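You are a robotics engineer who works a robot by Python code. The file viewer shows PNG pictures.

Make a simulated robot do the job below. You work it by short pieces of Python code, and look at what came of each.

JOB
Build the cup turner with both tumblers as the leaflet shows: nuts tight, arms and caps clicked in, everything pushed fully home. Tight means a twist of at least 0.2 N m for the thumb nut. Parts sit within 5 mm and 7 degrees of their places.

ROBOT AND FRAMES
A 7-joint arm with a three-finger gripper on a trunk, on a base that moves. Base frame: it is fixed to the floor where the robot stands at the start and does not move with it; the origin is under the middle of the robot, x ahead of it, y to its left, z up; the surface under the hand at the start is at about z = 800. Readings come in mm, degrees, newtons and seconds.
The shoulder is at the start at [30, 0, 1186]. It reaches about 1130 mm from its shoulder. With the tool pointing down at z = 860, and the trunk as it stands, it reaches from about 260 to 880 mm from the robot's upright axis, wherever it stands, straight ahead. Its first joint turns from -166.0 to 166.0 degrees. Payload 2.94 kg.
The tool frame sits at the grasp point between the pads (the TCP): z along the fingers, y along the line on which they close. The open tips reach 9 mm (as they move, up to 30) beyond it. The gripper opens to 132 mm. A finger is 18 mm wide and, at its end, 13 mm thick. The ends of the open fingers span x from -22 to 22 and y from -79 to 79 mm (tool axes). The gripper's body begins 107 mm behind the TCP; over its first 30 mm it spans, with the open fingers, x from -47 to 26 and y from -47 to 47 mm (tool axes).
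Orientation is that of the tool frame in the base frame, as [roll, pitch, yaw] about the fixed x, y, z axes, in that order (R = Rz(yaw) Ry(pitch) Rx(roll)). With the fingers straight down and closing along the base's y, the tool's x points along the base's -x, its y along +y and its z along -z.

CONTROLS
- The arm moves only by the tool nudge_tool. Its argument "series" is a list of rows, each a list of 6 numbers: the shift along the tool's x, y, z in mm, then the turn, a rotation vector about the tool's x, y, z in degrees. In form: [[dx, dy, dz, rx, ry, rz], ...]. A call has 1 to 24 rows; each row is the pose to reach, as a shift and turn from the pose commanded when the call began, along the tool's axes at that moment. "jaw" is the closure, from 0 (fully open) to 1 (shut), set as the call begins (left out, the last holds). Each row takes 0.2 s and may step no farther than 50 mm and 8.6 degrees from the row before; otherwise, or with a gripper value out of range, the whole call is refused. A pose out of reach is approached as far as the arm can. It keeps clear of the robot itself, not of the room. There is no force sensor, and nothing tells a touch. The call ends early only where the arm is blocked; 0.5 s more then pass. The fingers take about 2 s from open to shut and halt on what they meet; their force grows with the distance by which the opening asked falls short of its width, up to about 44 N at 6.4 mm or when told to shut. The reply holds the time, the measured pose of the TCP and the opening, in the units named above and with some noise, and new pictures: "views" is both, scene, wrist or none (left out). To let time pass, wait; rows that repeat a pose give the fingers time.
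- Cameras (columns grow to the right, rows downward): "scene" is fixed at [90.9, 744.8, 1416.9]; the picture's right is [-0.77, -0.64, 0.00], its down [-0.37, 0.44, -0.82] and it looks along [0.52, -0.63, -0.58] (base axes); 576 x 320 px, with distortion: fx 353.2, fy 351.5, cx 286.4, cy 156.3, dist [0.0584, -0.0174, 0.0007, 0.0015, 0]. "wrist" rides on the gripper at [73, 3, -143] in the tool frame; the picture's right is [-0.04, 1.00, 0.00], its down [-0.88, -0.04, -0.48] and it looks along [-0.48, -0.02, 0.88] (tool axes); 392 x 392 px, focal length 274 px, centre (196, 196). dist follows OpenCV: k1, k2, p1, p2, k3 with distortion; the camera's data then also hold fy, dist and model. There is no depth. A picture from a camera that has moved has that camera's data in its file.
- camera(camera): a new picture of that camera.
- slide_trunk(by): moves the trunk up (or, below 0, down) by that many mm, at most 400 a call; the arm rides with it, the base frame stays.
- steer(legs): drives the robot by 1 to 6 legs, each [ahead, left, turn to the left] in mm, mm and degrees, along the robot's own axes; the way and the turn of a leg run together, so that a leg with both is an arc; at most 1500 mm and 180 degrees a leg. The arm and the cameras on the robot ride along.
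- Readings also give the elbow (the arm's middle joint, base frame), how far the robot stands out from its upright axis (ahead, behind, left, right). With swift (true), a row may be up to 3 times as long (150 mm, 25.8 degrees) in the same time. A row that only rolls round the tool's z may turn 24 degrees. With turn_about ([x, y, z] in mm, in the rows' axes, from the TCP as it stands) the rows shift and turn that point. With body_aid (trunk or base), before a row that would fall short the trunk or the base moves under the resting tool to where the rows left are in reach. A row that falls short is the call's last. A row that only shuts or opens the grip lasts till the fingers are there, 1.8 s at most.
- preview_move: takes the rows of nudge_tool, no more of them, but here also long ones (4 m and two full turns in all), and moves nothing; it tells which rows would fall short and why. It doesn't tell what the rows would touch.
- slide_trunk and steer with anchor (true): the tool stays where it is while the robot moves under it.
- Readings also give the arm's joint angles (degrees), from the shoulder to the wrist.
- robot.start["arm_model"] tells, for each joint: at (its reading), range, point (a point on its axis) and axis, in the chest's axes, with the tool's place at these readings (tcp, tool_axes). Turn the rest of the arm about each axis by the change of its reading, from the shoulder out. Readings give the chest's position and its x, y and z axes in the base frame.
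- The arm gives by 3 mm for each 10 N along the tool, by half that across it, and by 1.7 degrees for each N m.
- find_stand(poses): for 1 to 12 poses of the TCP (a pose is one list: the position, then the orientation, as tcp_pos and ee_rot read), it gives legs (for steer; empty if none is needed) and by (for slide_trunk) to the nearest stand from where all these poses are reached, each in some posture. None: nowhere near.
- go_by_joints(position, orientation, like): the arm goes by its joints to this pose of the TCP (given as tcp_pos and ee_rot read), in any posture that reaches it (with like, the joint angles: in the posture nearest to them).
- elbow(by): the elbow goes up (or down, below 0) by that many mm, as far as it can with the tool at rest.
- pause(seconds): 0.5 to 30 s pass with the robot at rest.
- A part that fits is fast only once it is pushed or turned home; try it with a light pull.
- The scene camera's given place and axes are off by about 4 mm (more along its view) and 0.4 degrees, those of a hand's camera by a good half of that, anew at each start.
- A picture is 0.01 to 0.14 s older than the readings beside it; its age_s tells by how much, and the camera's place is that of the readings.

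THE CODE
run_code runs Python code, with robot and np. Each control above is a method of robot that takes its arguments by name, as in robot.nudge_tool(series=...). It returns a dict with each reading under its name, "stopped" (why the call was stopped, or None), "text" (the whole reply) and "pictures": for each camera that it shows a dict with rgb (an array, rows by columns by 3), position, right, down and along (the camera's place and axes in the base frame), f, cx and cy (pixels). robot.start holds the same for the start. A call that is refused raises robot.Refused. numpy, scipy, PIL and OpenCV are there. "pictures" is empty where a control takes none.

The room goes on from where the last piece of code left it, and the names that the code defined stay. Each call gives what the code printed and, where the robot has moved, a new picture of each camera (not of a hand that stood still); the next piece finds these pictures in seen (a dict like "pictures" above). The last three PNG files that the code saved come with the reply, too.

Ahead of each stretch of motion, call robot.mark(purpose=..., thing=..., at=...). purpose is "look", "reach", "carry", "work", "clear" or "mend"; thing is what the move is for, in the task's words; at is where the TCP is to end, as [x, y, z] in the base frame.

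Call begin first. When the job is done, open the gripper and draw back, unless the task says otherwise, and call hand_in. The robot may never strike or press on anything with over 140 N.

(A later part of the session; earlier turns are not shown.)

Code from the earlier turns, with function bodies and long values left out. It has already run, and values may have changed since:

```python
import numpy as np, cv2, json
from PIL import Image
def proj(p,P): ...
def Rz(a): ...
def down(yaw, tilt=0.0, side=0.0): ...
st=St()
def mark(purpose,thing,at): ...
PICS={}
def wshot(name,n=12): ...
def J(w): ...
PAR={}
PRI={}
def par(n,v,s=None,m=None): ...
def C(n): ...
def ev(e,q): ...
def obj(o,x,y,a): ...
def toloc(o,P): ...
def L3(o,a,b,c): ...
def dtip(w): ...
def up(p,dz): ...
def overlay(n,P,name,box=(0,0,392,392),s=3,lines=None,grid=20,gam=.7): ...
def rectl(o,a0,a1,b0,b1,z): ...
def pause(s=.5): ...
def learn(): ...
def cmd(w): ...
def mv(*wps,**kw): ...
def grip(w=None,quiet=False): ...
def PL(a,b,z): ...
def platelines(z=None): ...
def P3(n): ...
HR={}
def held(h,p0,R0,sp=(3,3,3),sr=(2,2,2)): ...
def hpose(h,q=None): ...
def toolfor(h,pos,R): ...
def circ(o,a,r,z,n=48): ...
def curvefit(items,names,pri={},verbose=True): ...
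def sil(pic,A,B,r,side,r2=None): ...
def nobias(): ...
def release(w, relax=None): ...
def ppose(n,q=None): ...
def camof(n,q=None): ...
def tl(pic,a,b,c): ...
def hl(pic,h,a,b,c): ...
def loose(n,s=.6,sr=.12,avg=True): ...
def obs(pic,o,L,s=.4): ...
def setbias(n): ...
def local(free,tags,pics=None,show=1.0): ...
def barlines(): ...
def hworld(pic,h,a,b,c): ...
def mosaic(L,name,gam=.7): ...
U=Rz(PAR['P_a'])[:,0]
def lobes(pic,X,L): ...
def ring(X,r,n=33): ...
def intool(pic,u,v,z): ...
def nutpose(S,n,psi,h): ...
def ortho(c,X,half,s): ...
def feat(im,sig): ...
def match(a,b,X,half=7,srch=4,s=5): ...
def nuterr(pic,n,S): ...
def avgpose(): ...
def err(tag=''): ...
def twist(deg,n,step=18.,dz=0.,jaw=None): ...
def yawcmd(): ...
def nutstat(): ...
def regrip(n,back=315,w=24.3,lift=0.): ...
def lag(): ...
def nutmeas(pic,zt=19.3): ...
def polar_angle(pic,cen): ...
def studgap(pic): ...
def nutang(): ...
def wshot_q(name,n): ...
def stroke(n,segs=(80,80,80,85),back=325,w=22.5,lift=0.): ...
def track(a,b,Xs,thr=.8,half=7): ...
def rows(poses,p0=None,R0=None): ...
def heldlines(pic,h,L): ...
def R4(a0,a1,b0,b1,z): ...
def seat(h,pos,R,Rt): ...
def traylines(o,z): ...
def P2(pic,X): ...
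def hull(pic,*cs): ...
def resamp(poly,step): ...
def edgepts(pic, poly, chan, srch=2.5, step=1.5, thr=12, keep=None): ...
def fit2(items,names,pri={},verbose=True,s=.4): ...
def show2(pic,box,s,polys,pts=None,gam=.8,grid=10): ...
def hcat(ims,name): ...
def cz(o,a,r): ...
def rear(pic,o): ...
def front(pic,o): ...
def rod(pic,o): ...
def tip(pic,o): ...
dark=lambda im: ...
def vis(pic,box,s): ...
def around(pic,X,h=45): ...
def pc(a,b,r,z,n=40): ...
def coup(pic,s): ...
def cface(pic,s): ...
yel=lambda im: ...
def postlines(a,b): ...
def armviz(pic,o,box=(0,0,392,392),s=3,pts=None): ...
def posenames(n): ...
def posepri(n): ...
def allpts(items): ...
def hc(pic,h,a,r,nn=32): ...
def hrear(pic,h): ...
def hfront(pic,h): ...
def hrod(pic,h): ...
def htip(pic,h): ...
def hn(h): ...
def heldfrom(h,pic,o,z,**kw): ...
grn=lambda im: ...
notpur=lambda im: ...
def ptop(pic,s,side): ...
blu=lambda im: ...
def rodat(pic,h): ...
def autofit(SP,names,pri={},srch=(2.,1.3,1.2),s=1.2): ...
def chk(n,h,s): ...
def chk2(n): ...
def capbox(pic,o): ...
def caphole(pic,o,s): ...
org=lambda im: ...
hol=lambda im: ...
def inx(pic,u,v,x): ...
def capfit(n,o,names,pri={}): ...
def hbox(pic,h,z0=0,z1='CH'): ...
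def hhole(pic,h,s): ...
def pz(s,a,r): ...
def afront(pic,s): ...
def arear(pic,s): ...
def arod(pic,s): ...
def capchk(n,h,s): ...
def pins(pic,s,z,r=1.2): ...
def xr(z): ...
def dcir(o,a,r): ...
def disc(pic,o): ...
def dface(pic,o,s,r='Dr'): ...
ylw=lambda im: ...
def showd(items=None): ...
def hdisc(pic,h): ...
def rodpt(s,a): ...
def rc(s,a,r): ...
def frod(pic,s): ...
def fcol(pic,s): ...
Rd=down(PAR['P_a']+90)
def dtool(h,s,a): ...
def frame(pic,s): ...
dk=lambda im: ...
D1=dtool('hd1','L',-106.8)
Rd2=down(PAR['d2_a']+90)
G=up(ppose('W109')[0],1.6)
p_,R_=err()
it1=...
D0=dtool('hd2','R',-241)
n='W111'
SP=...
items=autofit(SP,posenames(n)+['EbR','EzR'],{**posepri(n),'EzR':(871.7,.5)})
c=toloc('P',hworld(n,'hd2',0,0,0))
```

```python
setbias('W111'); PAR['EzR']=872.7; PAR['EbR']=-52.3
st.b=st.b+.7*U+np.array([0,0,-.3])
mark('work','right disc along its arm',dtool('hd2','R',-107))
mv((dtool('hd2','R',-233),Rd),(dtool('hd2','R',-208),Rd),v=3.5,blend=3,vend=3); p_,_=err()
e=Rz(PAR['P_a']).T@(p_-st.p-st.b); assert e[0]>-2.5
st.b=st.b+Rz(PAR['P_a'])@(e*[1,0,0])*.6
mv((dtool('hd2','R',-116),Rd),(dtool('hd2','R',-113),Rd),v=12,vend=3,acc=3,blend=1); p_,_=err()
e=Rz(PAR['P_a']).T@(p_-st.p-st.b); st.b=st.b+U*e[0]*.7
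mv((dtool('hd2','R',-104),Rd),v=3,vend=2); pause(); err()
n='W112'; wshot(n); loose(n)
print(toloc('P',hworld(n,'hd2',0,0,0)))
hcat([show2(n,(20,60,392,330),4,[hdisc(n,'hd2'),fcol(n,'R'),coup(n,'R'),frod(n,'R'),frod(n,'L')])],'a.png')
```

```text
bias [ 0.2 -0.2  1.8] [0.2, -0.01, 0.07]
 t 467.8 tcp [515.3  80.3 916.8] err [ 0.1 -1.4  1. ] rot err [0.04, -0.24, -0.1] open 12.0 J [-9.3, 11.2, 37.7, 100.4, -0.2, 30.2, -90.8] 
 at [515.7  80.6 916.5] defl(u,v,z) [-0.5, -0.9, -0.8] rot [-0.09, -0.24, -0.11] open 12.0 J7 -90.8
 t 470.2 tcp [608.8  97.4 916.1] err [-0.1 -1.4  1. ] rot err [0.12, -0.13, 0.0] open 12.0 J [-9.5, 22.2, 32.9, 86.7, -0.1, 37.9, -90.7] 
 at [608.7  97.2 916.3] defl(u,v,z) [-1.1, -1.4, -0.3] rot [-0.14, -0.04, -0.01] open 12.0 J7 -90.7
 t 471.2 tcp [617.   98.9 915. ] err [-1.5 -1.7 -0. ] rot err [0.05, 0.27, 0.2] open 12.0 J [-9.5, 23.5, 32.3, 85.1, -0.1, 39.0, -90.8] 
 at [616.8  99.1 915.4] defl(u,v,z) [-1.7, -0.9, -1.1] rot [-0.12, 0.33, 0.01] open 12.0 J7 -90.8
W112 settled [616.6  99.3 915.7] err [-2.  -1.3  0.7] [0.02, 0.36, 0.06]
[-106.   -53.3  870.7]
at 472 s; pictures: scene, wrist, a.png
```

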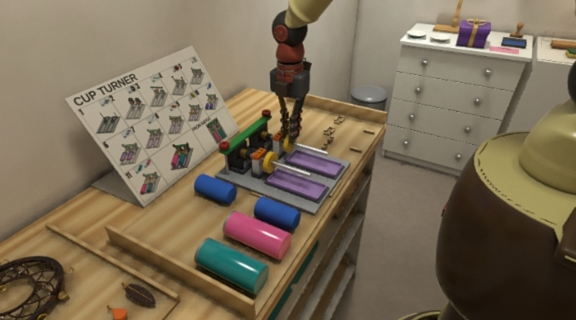

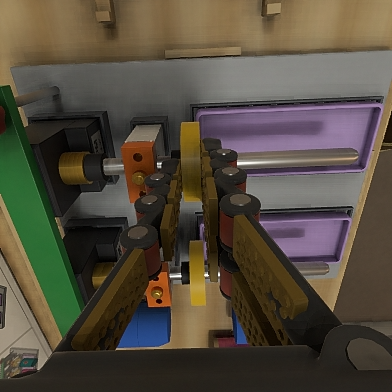

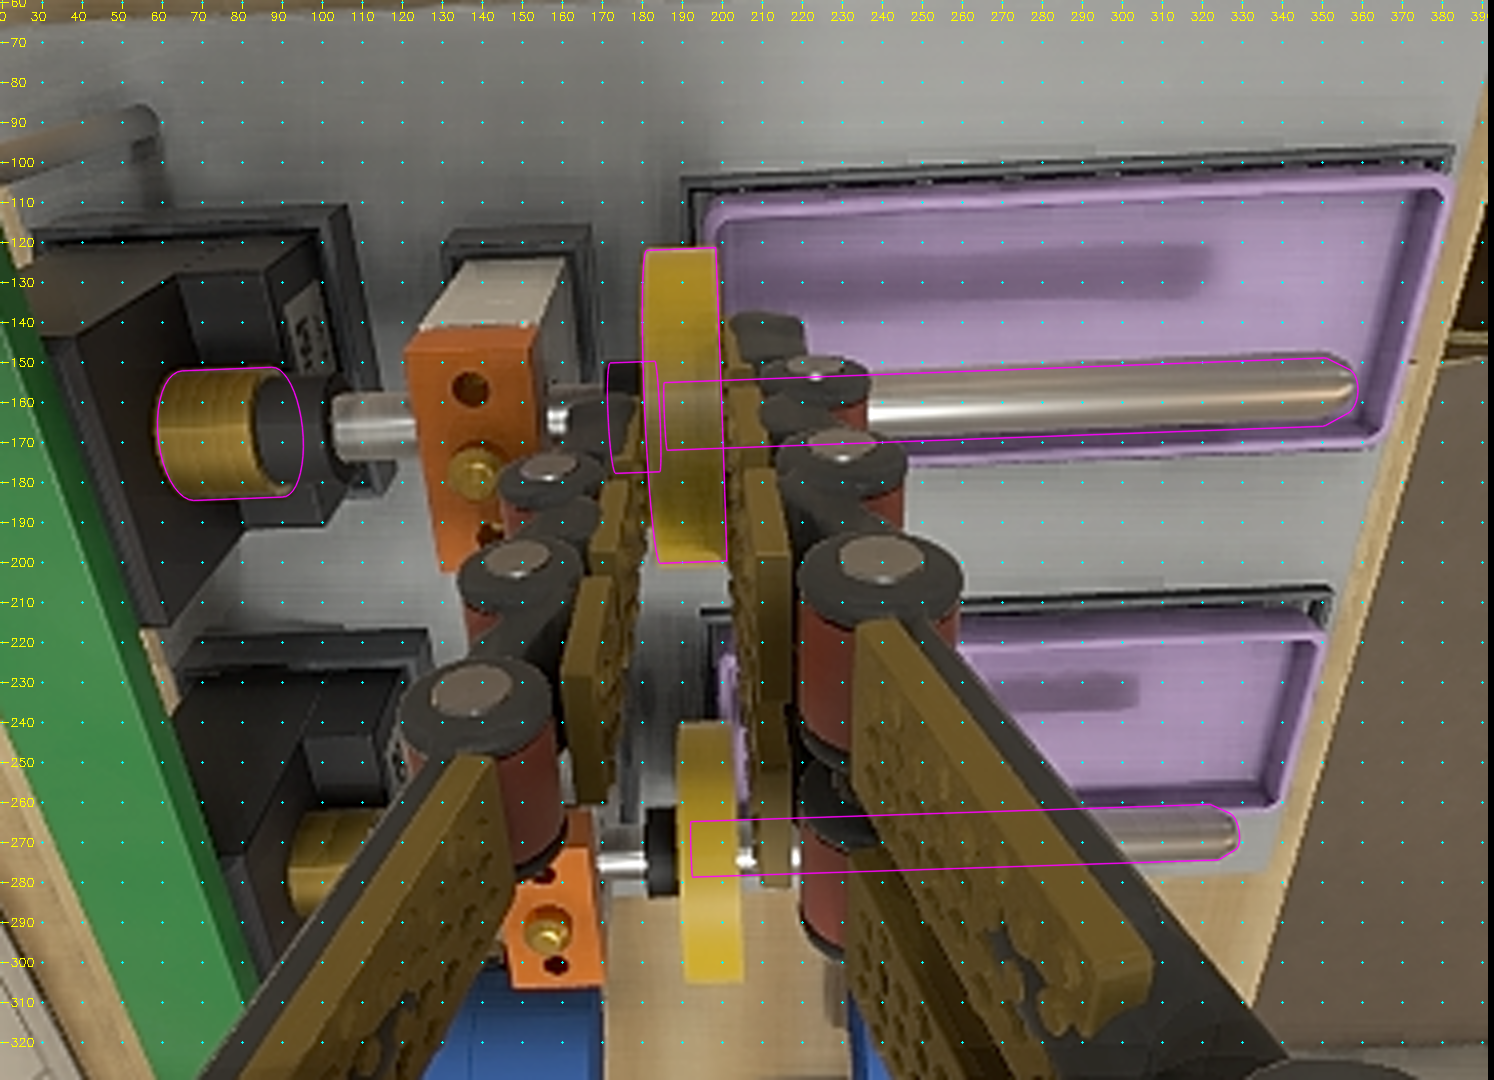

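```python
hcat([show2('W75',(270,0,392,330),4,[],grid=20),show2('W98',(270,0,392,270),4,[],grid=20),show2('W42',(60,80,170,260),5,[],grid=20)],'a.png')
Image.fromarray(np.vstack([show2('W108',(40,210,360,350),4,[],grid=20),show2('W107',(0,210,320,350),4,[],grid=20)])).save('b.png')
for X in [np.array([660,335,834.]),np.array([490,300,834.])]:
    row=[]
    for n in PICS:
        if not n.startswith('W'): continue
        c=C(n); d=X-c['position']
        if d@c['along']<50: continue
        u,v=proj(c,X)[0]
        if 15<u<377 and 15<v<340: row.append((round(float(np.linalg.norm(d))),n,round(u),round(v),n+'.x' in PAR))
    print(sorted(row)[:30])
```

```text
[(168, 'W66', 23, 35, True), (197, 'W65', 58, 42, True), (253, 'W54', 257, 81, False), (266, 'W53', 111, 125, False), (274, 'W101', 326, 197, True), (274, 'W68', 338, 298, True), (275, 'W99', 326, 197, True), (276, 'W102', 325, 197, True), (279, 'W100', 324, 195, True), (284, 'W67', 332, 285, True), (287, 'W44', 125, 162, True), (287, 'W98', 320, 190, True), (288, 'W43', 126, 162, True), (289, 'W77', 325, 255, True), (289, 'W78', 325, 255, True), (289, 'W79', 325, 255, True), (289, 'W81', 325, 255, True), (289, 'W82', 324, 255, True), (291, 'W42', 127, 163, True), (292, 'W80', 324, 258, True), (296, 'W52', 128, 158, True), (299, 'W51', 52, 176, False), (302, 'W50', 54, 175, True), (305, 'W108', 115, 260, True), (307, 'W76', 316, 262, True), (309, 'W49', 54, 173, True), (314, 'W75', 312, 253, True), (319, 'W41', 130, 151, True), (333, 'W4', 26, 98, True), (347, 'W107', 21, 264, True)]
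[(228, 'W77', 368, 44, True), (228, 'W78', 368, 44, True), (228, 'W79', 368, 44, True), (228, 'W80', 367, 51, True), (228, 'W81', 367, 43, True), (228, 'W82', 368, 44, True), (237, 'W76', 354, 73, True), (248, 'W75', 344, 69, True), (288, 'W107', 187, 256, True), (294, 'W106', 152, 257, True), (301, 'W108', 282, 251, True), (362, 'W53', 71, 260, False), (371, 'W111', 164, 316, True), (376, 'W112', 273, 318, True), (380, 'W44', 160, 285, True), (381, 'W43', 160, 285, True), (384, 'W42', 161, 284, True), (386, 'W52', 161, 280, True), (388, 'W51', 106, 300, False), (389, 'W50', 107, 299, True), (395, 'W49', 106, 295, True), (405, 'W41', 161, 267, True), (467, 'W27', 71, 333, True), (474, 'W26', 75, 323, True), (492, 'W25', 83, 306, True)]
at 472 s; pictures: a.png, b.png
```

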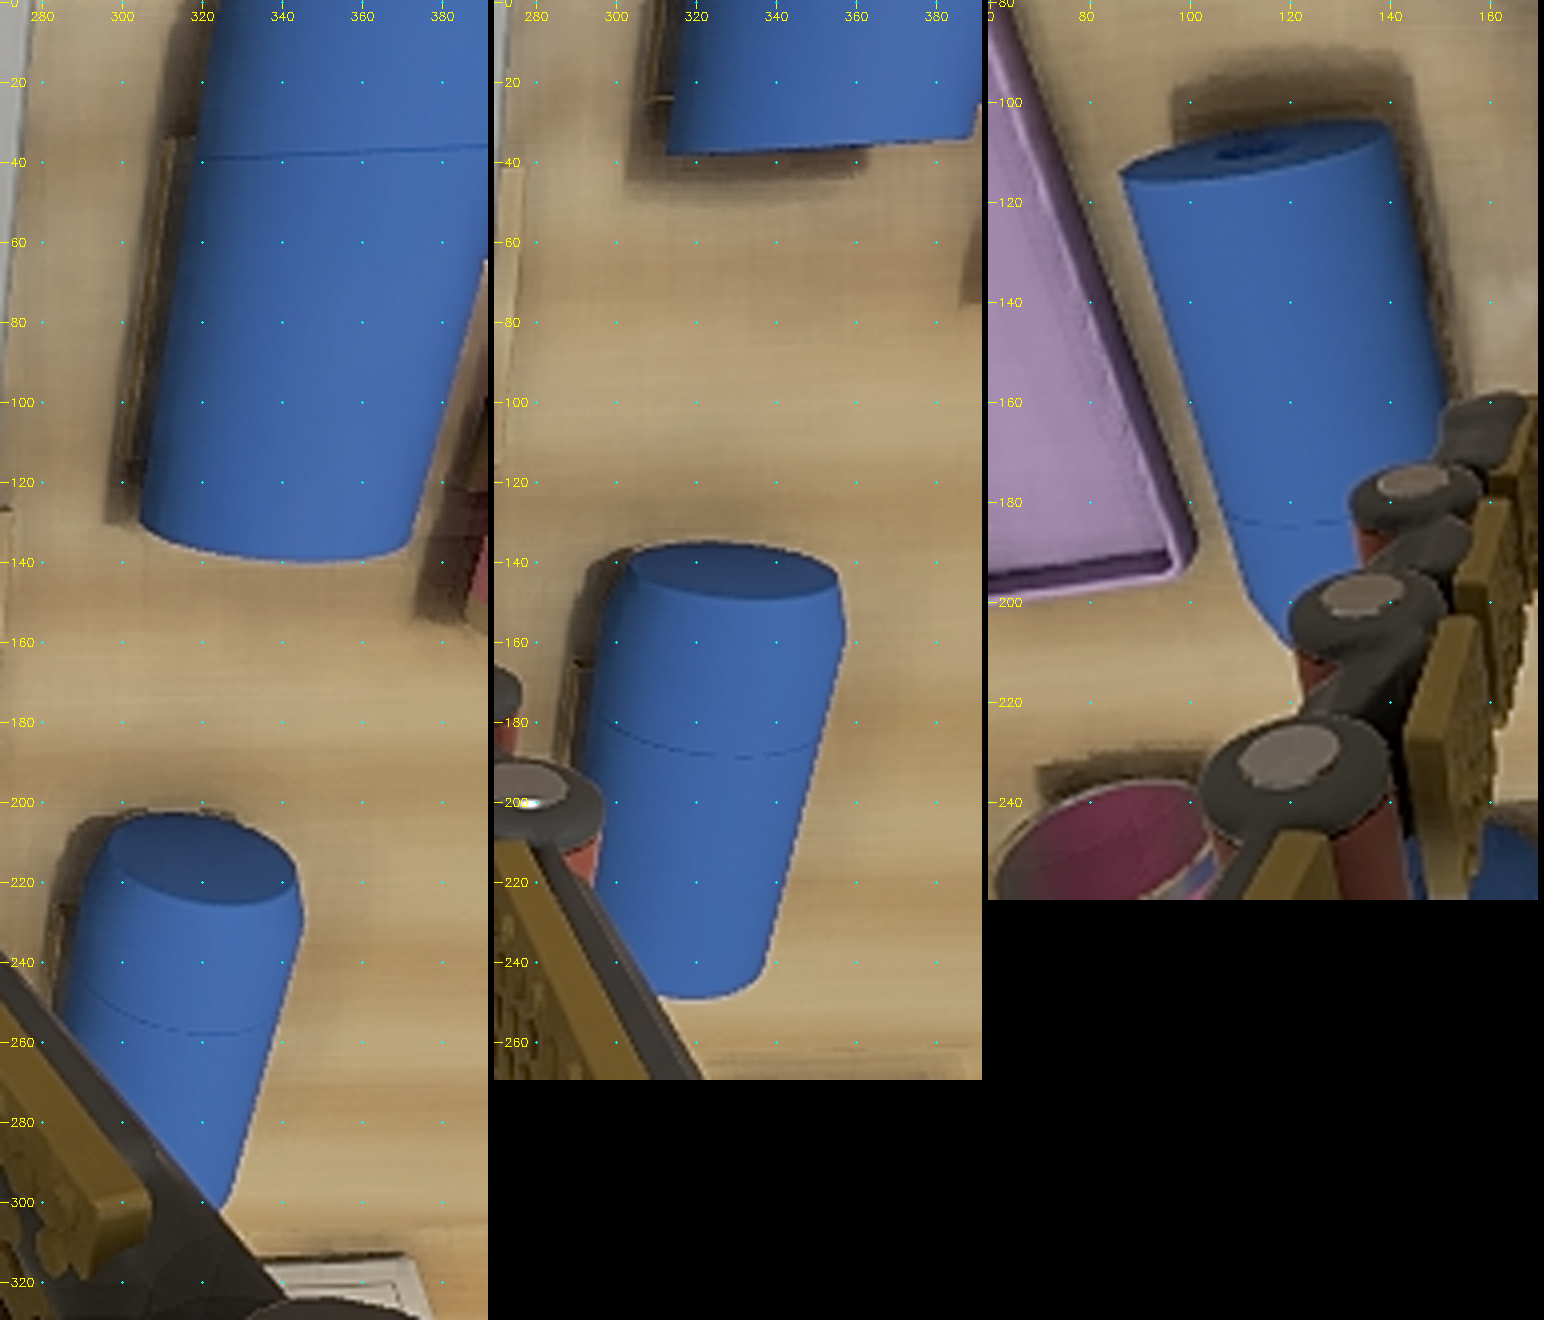

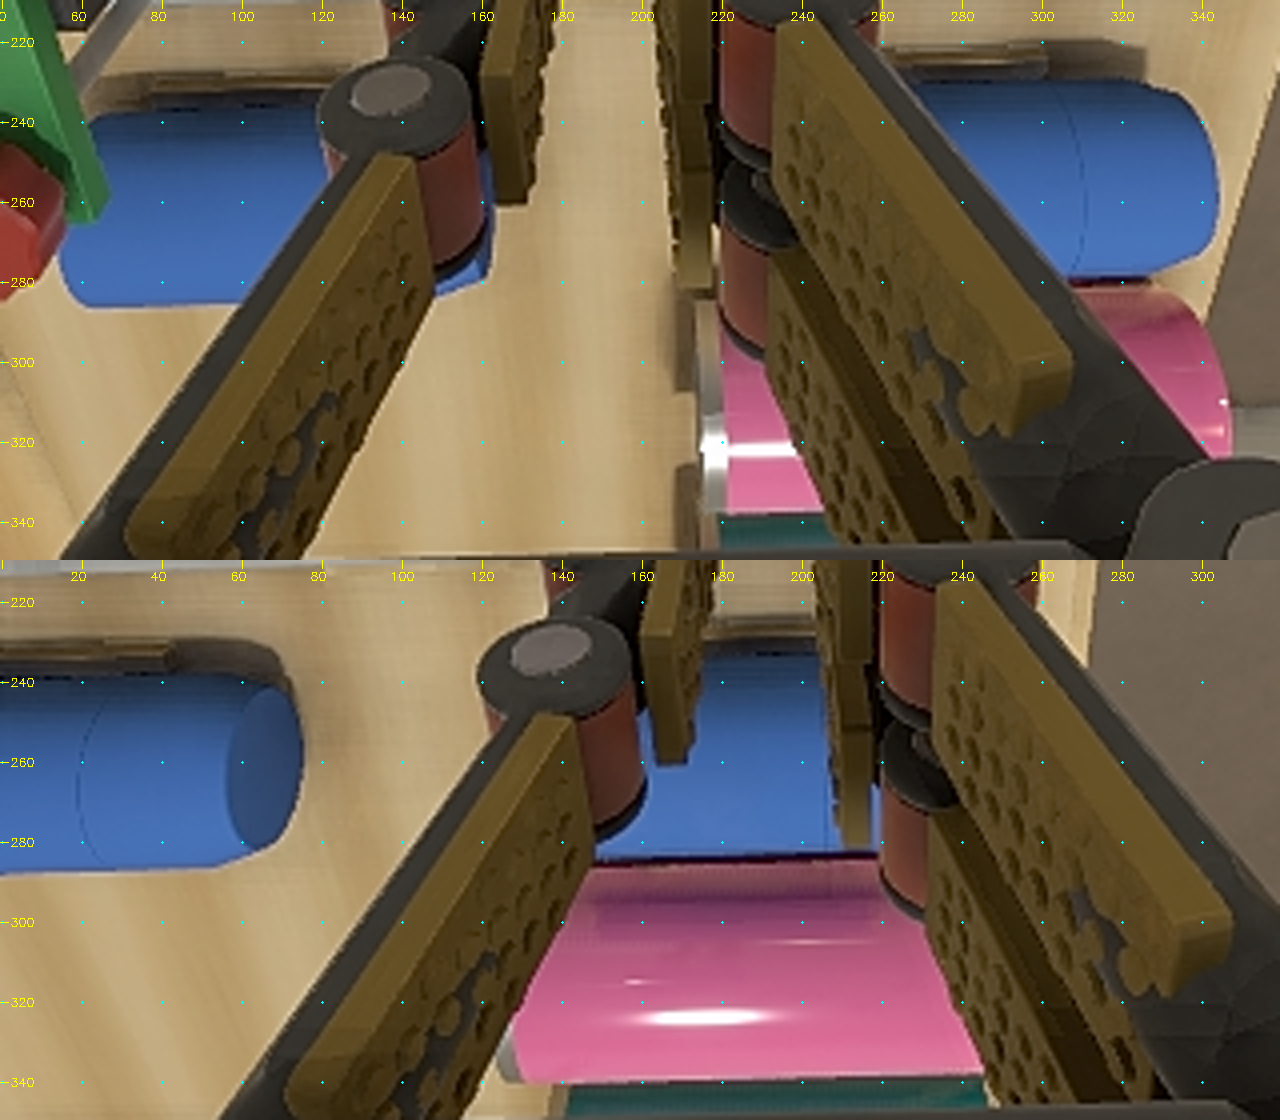

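```python
p1=PL(32,171.5,0); p2=PL(-155,170,0)
obj('f1',p1[0],p1[1],10.4); obj('f2',p2[0],p2[1],10.4)
for k,v in dict(Or=25,OL=110,Ot=12,Oe=21,Os=72,Oz=833,Oh=8).items(): par(k,v)
def oc(o,a,r): return circ(o,ev(a,PAR),ev(r,PAR),PAR['Oz'],48)
def foam(pic,o): return hull(pic,oc(o,0,'Or'),oc(o,'-OL+Ot','Or'),oc(o,'-OL','Oe'))
bl=lambda im:im[...,2]-im[...,0]
def isblue(pic):
    im=PICS[pic]['rgb'].astype(float); m=cv2.dilate((bl(im)>25).astype(np.uint8),np.ones((5,5),np.uint8)); return lambda u,v: m[int(round(v)),int(round(u))]>0
views=[('W75','f1'),('W98','f1'),('W42','f1'),('W107','f1'),('W65','f1'),('W96','f1'),('W75','f2'),('W98','f2'),('W108','f2'),('W106','f2'),('W77','f2'),('W111','f2')]
def showf(items=None):
    ims=[]
    for n,o in views:
        im=show2(n,around(n,L3(o,-50,0,833),95),2,[foam(n,o),P2(n,oc(o,'-Os','Or')),P2(n,oc(o,'-OL','Oe')),P2(n,oc(o,0,'Oh'))],[q for p,f,Q in (items or []) if p==n for q in Q],grid=20); cv2.putText(im,n,(10,360),0,.8,(255,255,255),2); ims.append(im)
    Image.fromarray(np.vstack([np.hstack(ims[i:i+4]) for i in (0,4,8)])).save('a.png')
SP=[(n,(lambda n=n,o=o:foam(n,o)),bl,None) for n,o in views]
items=autofit(SP,['f1_x','f1_y','f1_a','f2_x','f2_y','f2_a','Or','OL','Ot','Oe','Oz'],srch=(7,4,2,1.3),s=.6)
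showf(); print(toloc('P',L3('f1',0,0,'Oz')),toloc('P',L3('f2',0,0,'Oz')))
```

```text
f1_x=712.04±0.03; f1_y=345.21±0.04; f1_a=10.14±0.05; f2_x=535.37±0.05; f2_y=313.35±0.07; f2_a=10.16±0.08; Or=25.05±0.02; OL=113.40±0.50; Ot=25.17±0.58; Oe=14.22±0.40; Oz=831.32±0.05 | med px 0.27 n 1385
[ 32.  171.8 831.3] [-147.5  172.2  831.3]
at 472 s; pictures: a.png
```

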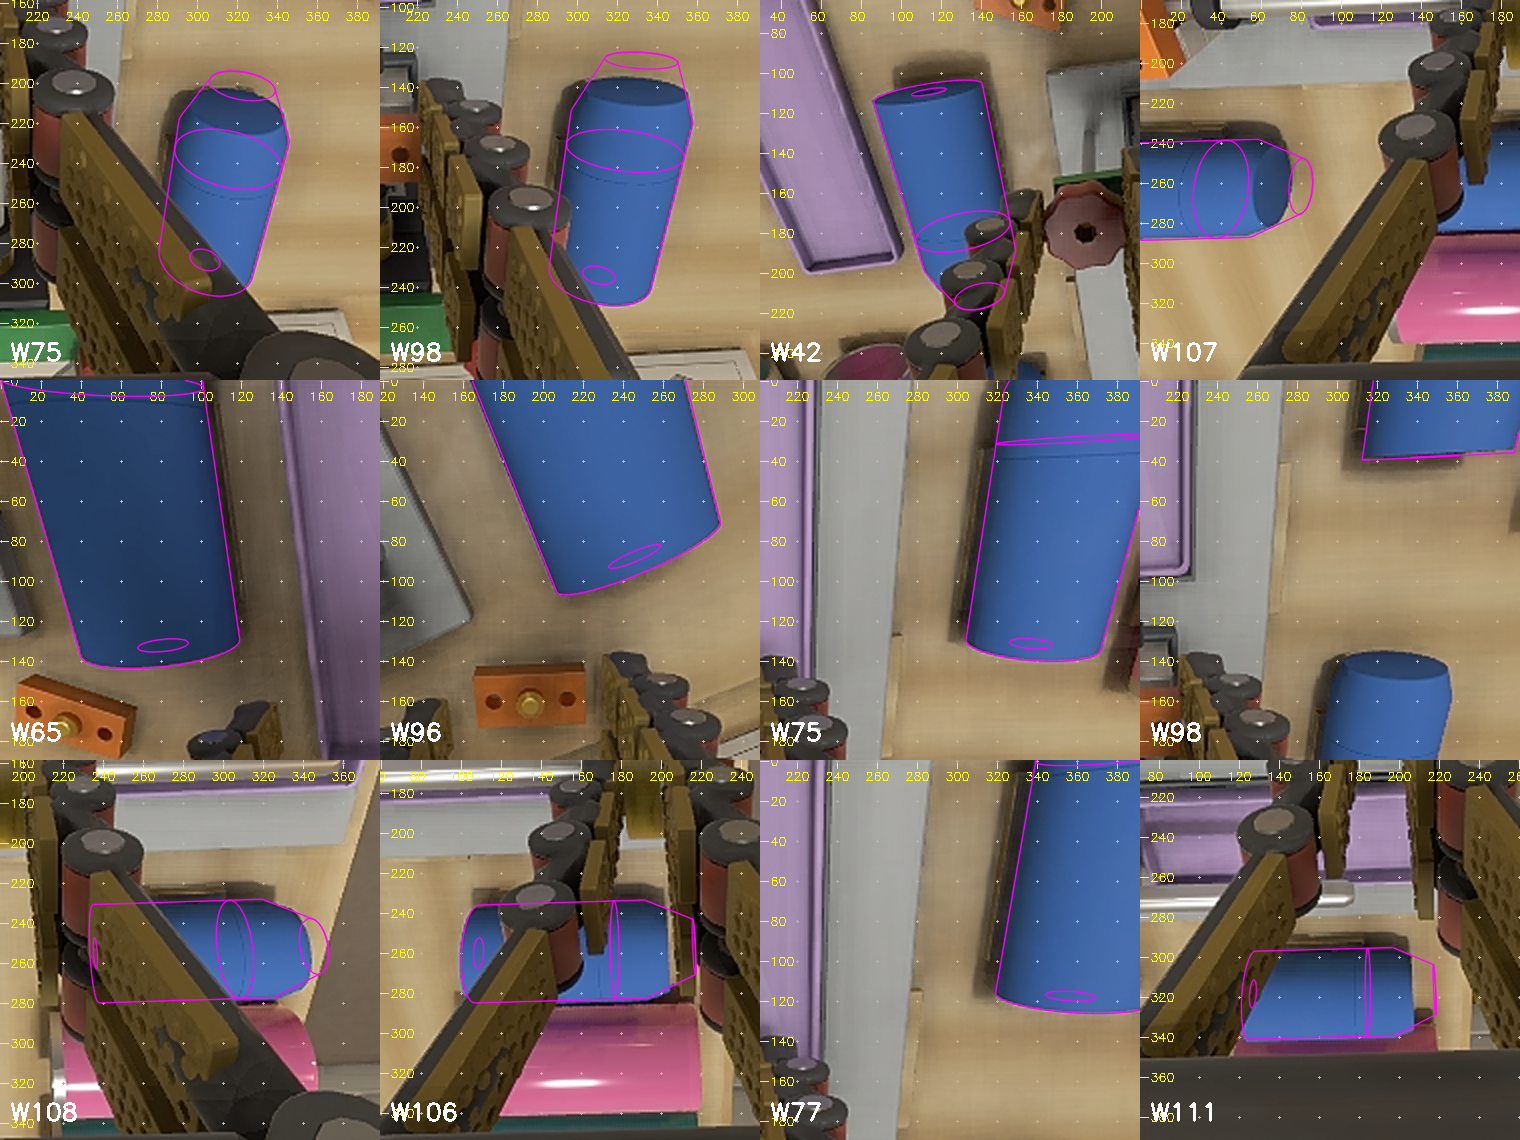

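```python
PAR.update(OL=100,Ot=10,Oe=21,Os=67)
items=autofit(SP,['f1_x','f1_y','f1_a','f2_x','f2_y','f2_a','Or','OL','Ot','Oe','Oz'],srch=(3,2,1.3),s=.6)
showf(); print(toloc('P',L3('f1',0,0,'Oz')),toloc('P',L3('f2',0,0,'Oz')))
for X in [PL(-190,248,835),PL(-190,340,835)]:
    row=[]
    for n in PICS:
        if not n.startswith('W'): continue
        c=C(n); d=X-c['position']
        if d@c['along']<50: continue
        u,v=proj(c,X)[0]
        if 0<u<392 and 0<v<345: row.append((round(float(np.linalg.norm(d))),n,round(u),round(v),n+'.x' in PAR))
    print(sorted(row)[:30])
ims=[]
for n in ['W11','W12','W41','W4','W5','W53']:
    im=show2(n,(0,0,392,392),1,[],grid=0); im=cv2.resize(im,(588,588)); cv2.putText(im,n,(10,570),0,.8,(255,255,255),2); ims.append(im)
Image.fromarray(np.vstack([np.hstack(ims[:3]),np.hstack(ims[3:])])).save('b.png')
```

```text
f1_x=712.03±0.03; f1_y=345.21±0.04; f1_a=10.15±0.05; f2_x=535.25±0.05; f2_y=313.33±0.07; f2_a=10.24±0.08; Or=25.05±0.02; OL=99.83±0.08; Ot=12.97±0.41; Oe=20.64±0.13; Oz=831.40±0.05 | med px 0.25 n 1526
[ 32.  171.8 831.4] [-147.6  172.2  831.4]
[(346, 'W107', 187, 310, True), (352, 'W106', 156, 310, True), (355, 'W108', 271, 306, True), (401, 'W44', 98, 288, True), (402, 'W43', 99, 288, True), (405, 'W42', 100, 287, True), (406, 'W52', 101, 283, True), (421, 'W51', 42, 304, False), (423, 'W50', 44, 302, True), (424, 'W41', 104, 270, True), (429, 'W49', 44, 298, True), (525, 'W26', 27, 336, True), (542, 'W25', 39, 319, True)]
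[(239, 'W12', 323, 138, True), (258, 'W11', 313, 129, True), (446, 'W44', 31, 294, True), (447, 'W43', 32, 293, True), (449, 'W42', 34, 293, True), (450, 'W52', 35, 290, True), (467, 'W41', 41, 276, True)]
at 472 s; pictures: a.png, b.png
```

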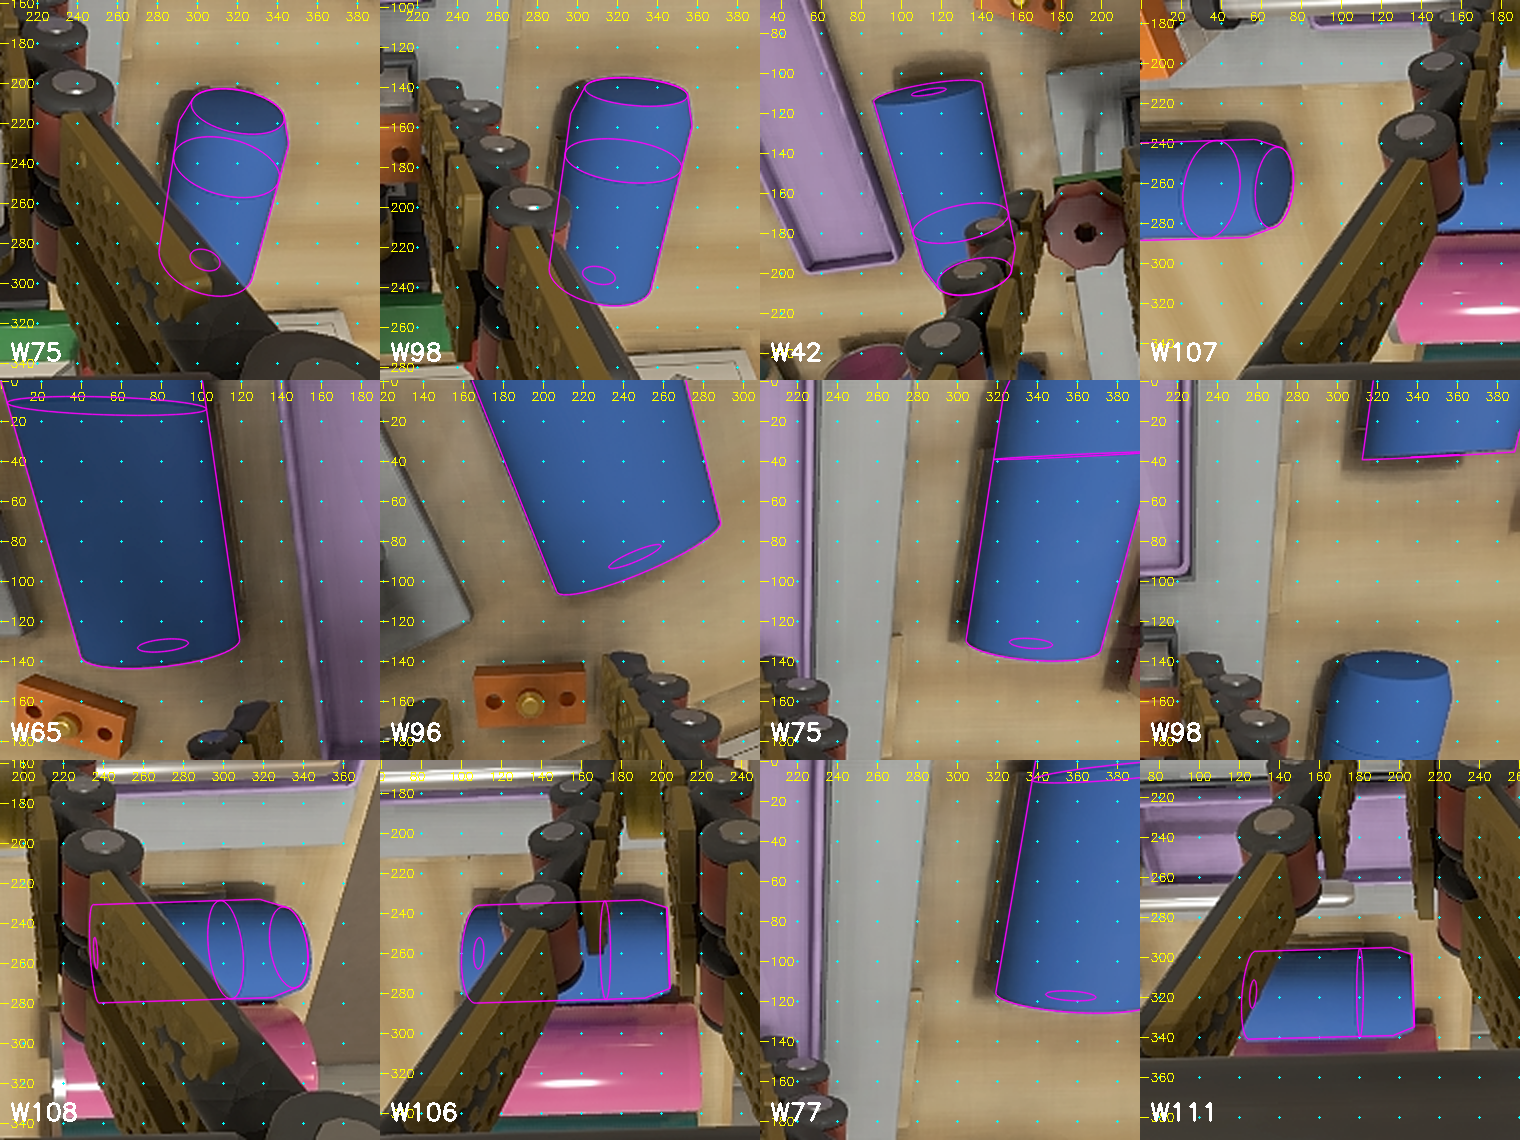

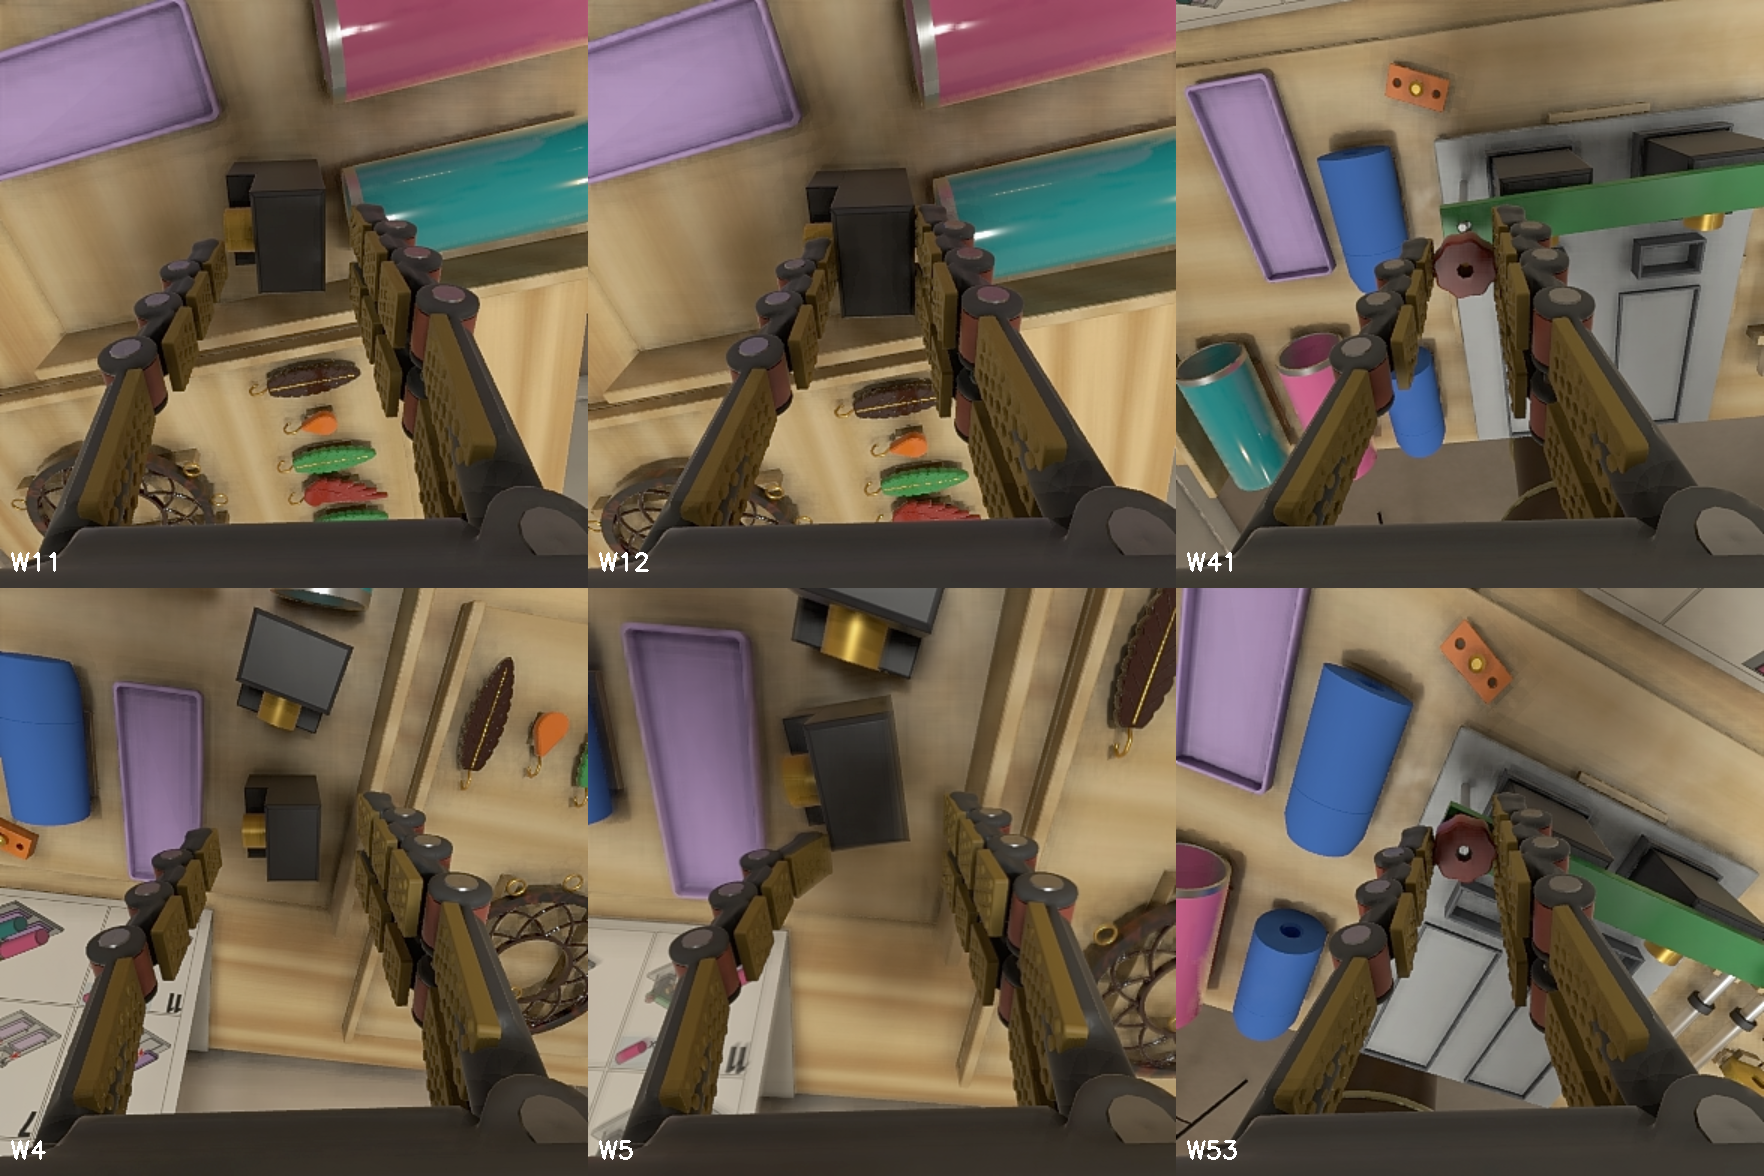

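```python
p1=PL(-122,250,0); p2=PL(-122,341,0)
obj('uP',p1[0],p1[1],10.3); obj('uT',p2[0],p2[1],10.3)
for k,v in dict(Vr=28.5,Vr2=28.5,VL=141.5,Vz=835).items(): par(k,v)
def vc(o,a,r): return circ(o,ev(a,PAR),ev(r,PAR),PAR['Vz'],48)
def tumb(pic,o): return hull(pic,vc(o,0,'Vr'),vc(o,'-VL','Vr2'))
pnk=lambda im:im[...,2]*1.2-im[...,1]*1.2+.3*(im[...,0]-im[...,1])
tl=lambda im:im[...,2]*.5+im[...,1]*.5-im[...,0]
pk=lambda im:im[...,0]-im[...,1]
views=[('W11','uP'),('W107','uP'),('W106','uP'),('W108','uP'),('W42','uP'),('W49','uP'),('W11','uT'),('W12','uT'),('W41','uT'),('W42','uT'),('W12','uP'),('W41','uP')]
def showt():
    ims=[]
    for n,o in views:
        im=show2(n,around(n,L3(o,-70,0,835),95),2,[tumb(n,o),P2(n,vc(o,0,'Vr'))],grid=20); cv2.putText(im,n,(10,360),0,.8,(255,255,255),2); ims.append(im)
    Image.fromarray(np.vstack([np.hstack(ims[i:i+4]) for i in (0,4,8)])).save('a.png')
showt()
```

```text
at 472 s; pictures: a.png
```

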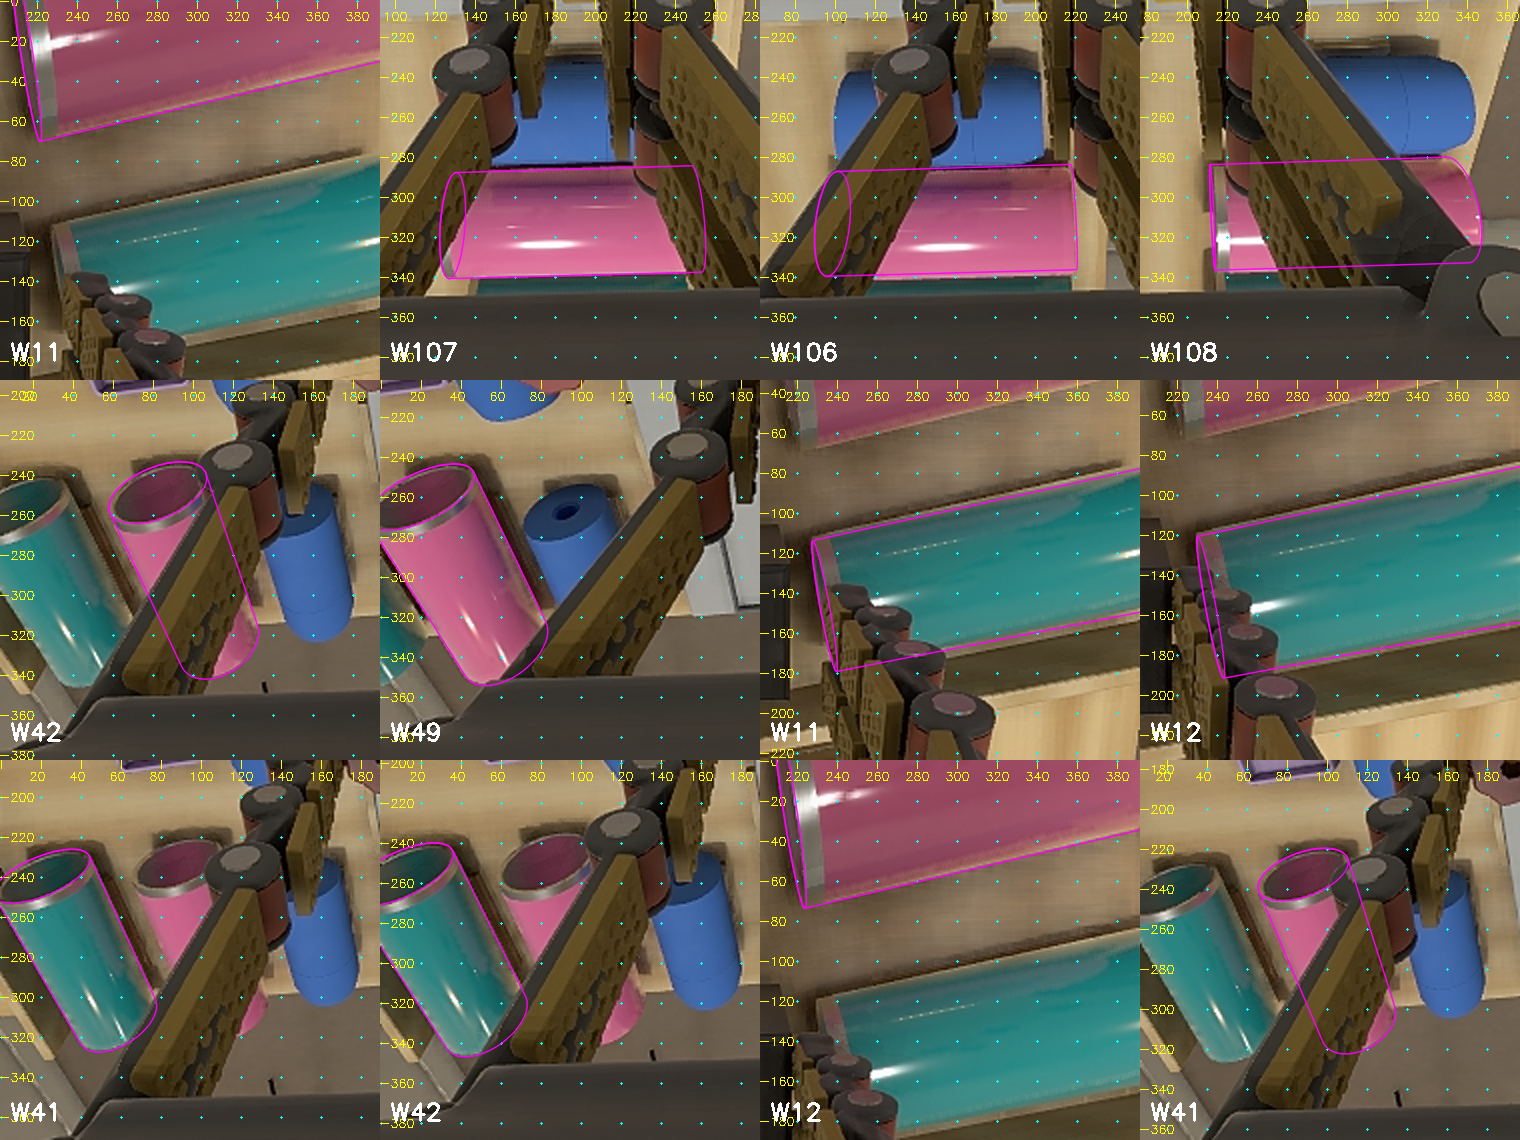

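```python
D1=dtool('hd2','R',-106.2)
mark('clear','right disc',up(D1,30))
mv((D1,Rd),v=2,jaw=J(19),quiet=True); grip(19,quiet=True)
mv((up(D1,26),Rd),v=12,vend=10,quiet=True)
Rf=down(PAR['f2_a']); G=L3('f2',-55,-1,PAR['Oz']+19)
mark('reach','right foam',G)
st.b=np.array([0,-1.,1.2]); st.bR=np.eye(3)
H_=up(G,42)
mv((up(G,98),Rf),(H_,Rf),v=34,w=8.2,blend=28,vend=3,acc=5,jaw=J(58)); pause(); err()
n='W113'; wshot(n); loose(n)
items=autofit([(n,lambda:foam(n,'f2'),bl,None),(n,lambda:foam(n,'f1'),bl,None)],posenames(n),posepri(n),s=1.,srch=(4,2,1.2)); print(toloc('f2',ppose(n)[0]))
hcat([show2(n,(0,0,392,392),3,[foam(n,'f2'),foam(n,'f1'),tumb(n,'uP'),P2(n,vc('uP',0,'Vr'))],allpts(items),grid=20)],'a.png')
```

```text
t 478.0 tcp [481.5 302.  892. ] err [ 0.2 -1.6  0.8] rot err [-0.08, -0.12, -0.04] open 58.6 J [-33.8, 19.8, 34.9, 93.3, -0.1, 31.7, 23.7] 
 at [481.2 302.5 891.6] defl(u,v,z) [-0.1, -0.1, -0.8] rot [0.04, -0.12, 0.04] open 58.6 J7 23.7
W113 settled [481.4 303.  891.2] err [ 0.1 -0.6 -0. ] [0.06, -0.14, 0.12]
W113.x=-0.57±0.16; W113.y=0.04±0.14; W113.z=0.49±0.23; W113.rx=-0.02±0.12; W113.ry=0.06±0.10; W113.rz=-0.26±0.04 | med px 0.2 n 387
[-55.4  -0.5 891.7]
at 479 s; pictures: scene, wrist, a.png
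```

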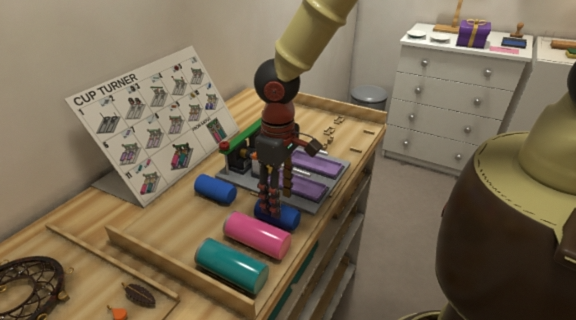

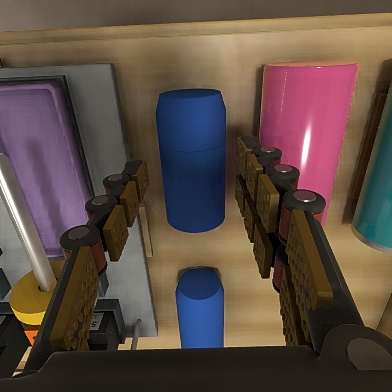

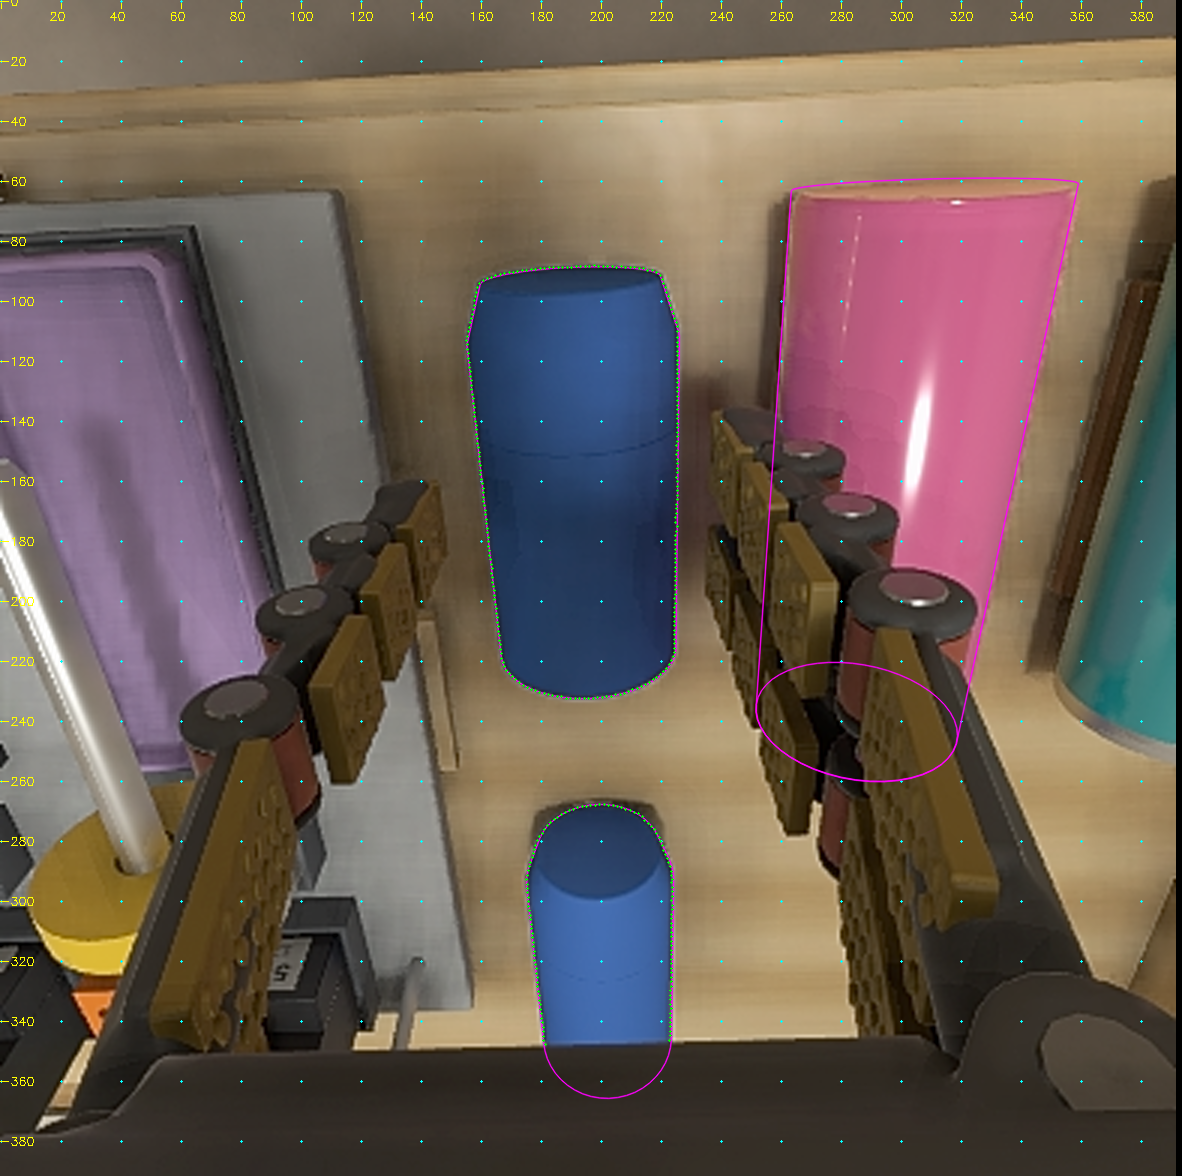

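```python
setbias('W113'); G=L3('f2',-55,-.5,PAR['Oz']+19)
mv((G,Rf),v=9,vend=2,acc=3); pause(); p_,_=err()
assert np.linalg.norm(p_-G)<3
n='W114'; wshot(n); loose(n)
items=autofit([(n,lambda:foam(n,'f2'),bl,None),(n,lambda:foam(n,'f1'),bl,None)],posenames(n),posepri(n),s=1.,srch=(4,2,1.2)); print(toloc('f2',ppose(n)[0]))
grip(); pause(); err()
n='W115'; wshot(n); loose(n)
heldfrom('hf2','W114','f2',PAR['Oz'],sp=(.8,1.5,.6),sr=(.1,.4,.8)); print(hpose('hf2')[0])
def hfoam(pic,h): return hull(pic,hc(pic,h,0,'Or',48),hc(pic,h,'-OL+Ot','Or',48),hc(pic,h,'-OL','Oe',48))
it1=autofit([(n,lambda:hfoam(n,'hf2'),bl,lambda u,v:v<135 or v>246)],hn('hf2'),{k:PRI[k] for k in hn('hf2')},s=1.)
hcat([show2(n,(110,40,280,290),4,[hfoam(n,'hf2')],allpts(it1))],'a.png')
```

```text
bias [-0.5 -0.6  0.5] [0.04, -0.08, -0.13]
 t 480.0 tcp [481.4 300.2 850.7] err [-0.3 -3.4  0.8] rot err [-0.04, -0.19, -0.18] open 58.6 J [-33.7, 23.5, 36.7, 91.6, -0.1, 27.9, 23.6] 
 at [481.  301.4 850.1] defl(u,v,z) [-0.5, -1.6, -0.3] rot [0.02, -0.05, 0.01] open 58.6 J7 23.6
W114 settled [480.7 302.5 849.2] err [-1.1 -1.1 -0.7] [0.07, -0.09, -0.08]
W114.x=0.42±0.09; W114.y=-0.31±0.06; W114.z=0.49±0.16; W114.rx=-0.01±0.12; W114.ry=-0.02±0.09; W114.rz=-0.16±0.04 | med px 0.1 n 387
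[-55.3  -1.3 849.7]
 t 481.9 tcp [481.4 300.1 851.2] err [-0.3 -3.5  1.3] rot err [-0.04, -0.19, -0.18] open 48.6 J [-33.6, 23.5, 36.6, 91.5, 0.0, 27.9, 23.3] 
 at [481.  301.2 850.4] defl(u,v,z) [-0.5, -1.8, 0.0] rot [-0.03, -0.03, 0.04] open 48.6 J7 23.3
W115 settled [480.7 302.3 849.6] err [-1.1 -1.3 -0.3] [0.06, -0.01, -0.01]
[-55.3   1.4  18.3]
hf2_tx=-55.37±0.09; hf2_ty=-0.17±0.15; hf2_tz=18.45±0.23; hf2_ry=0.02±0.34; hf2_rz=0.12±0.12 | med px 0.1 n 163
at 482 s; pictures: scene, wrist, a.png
```

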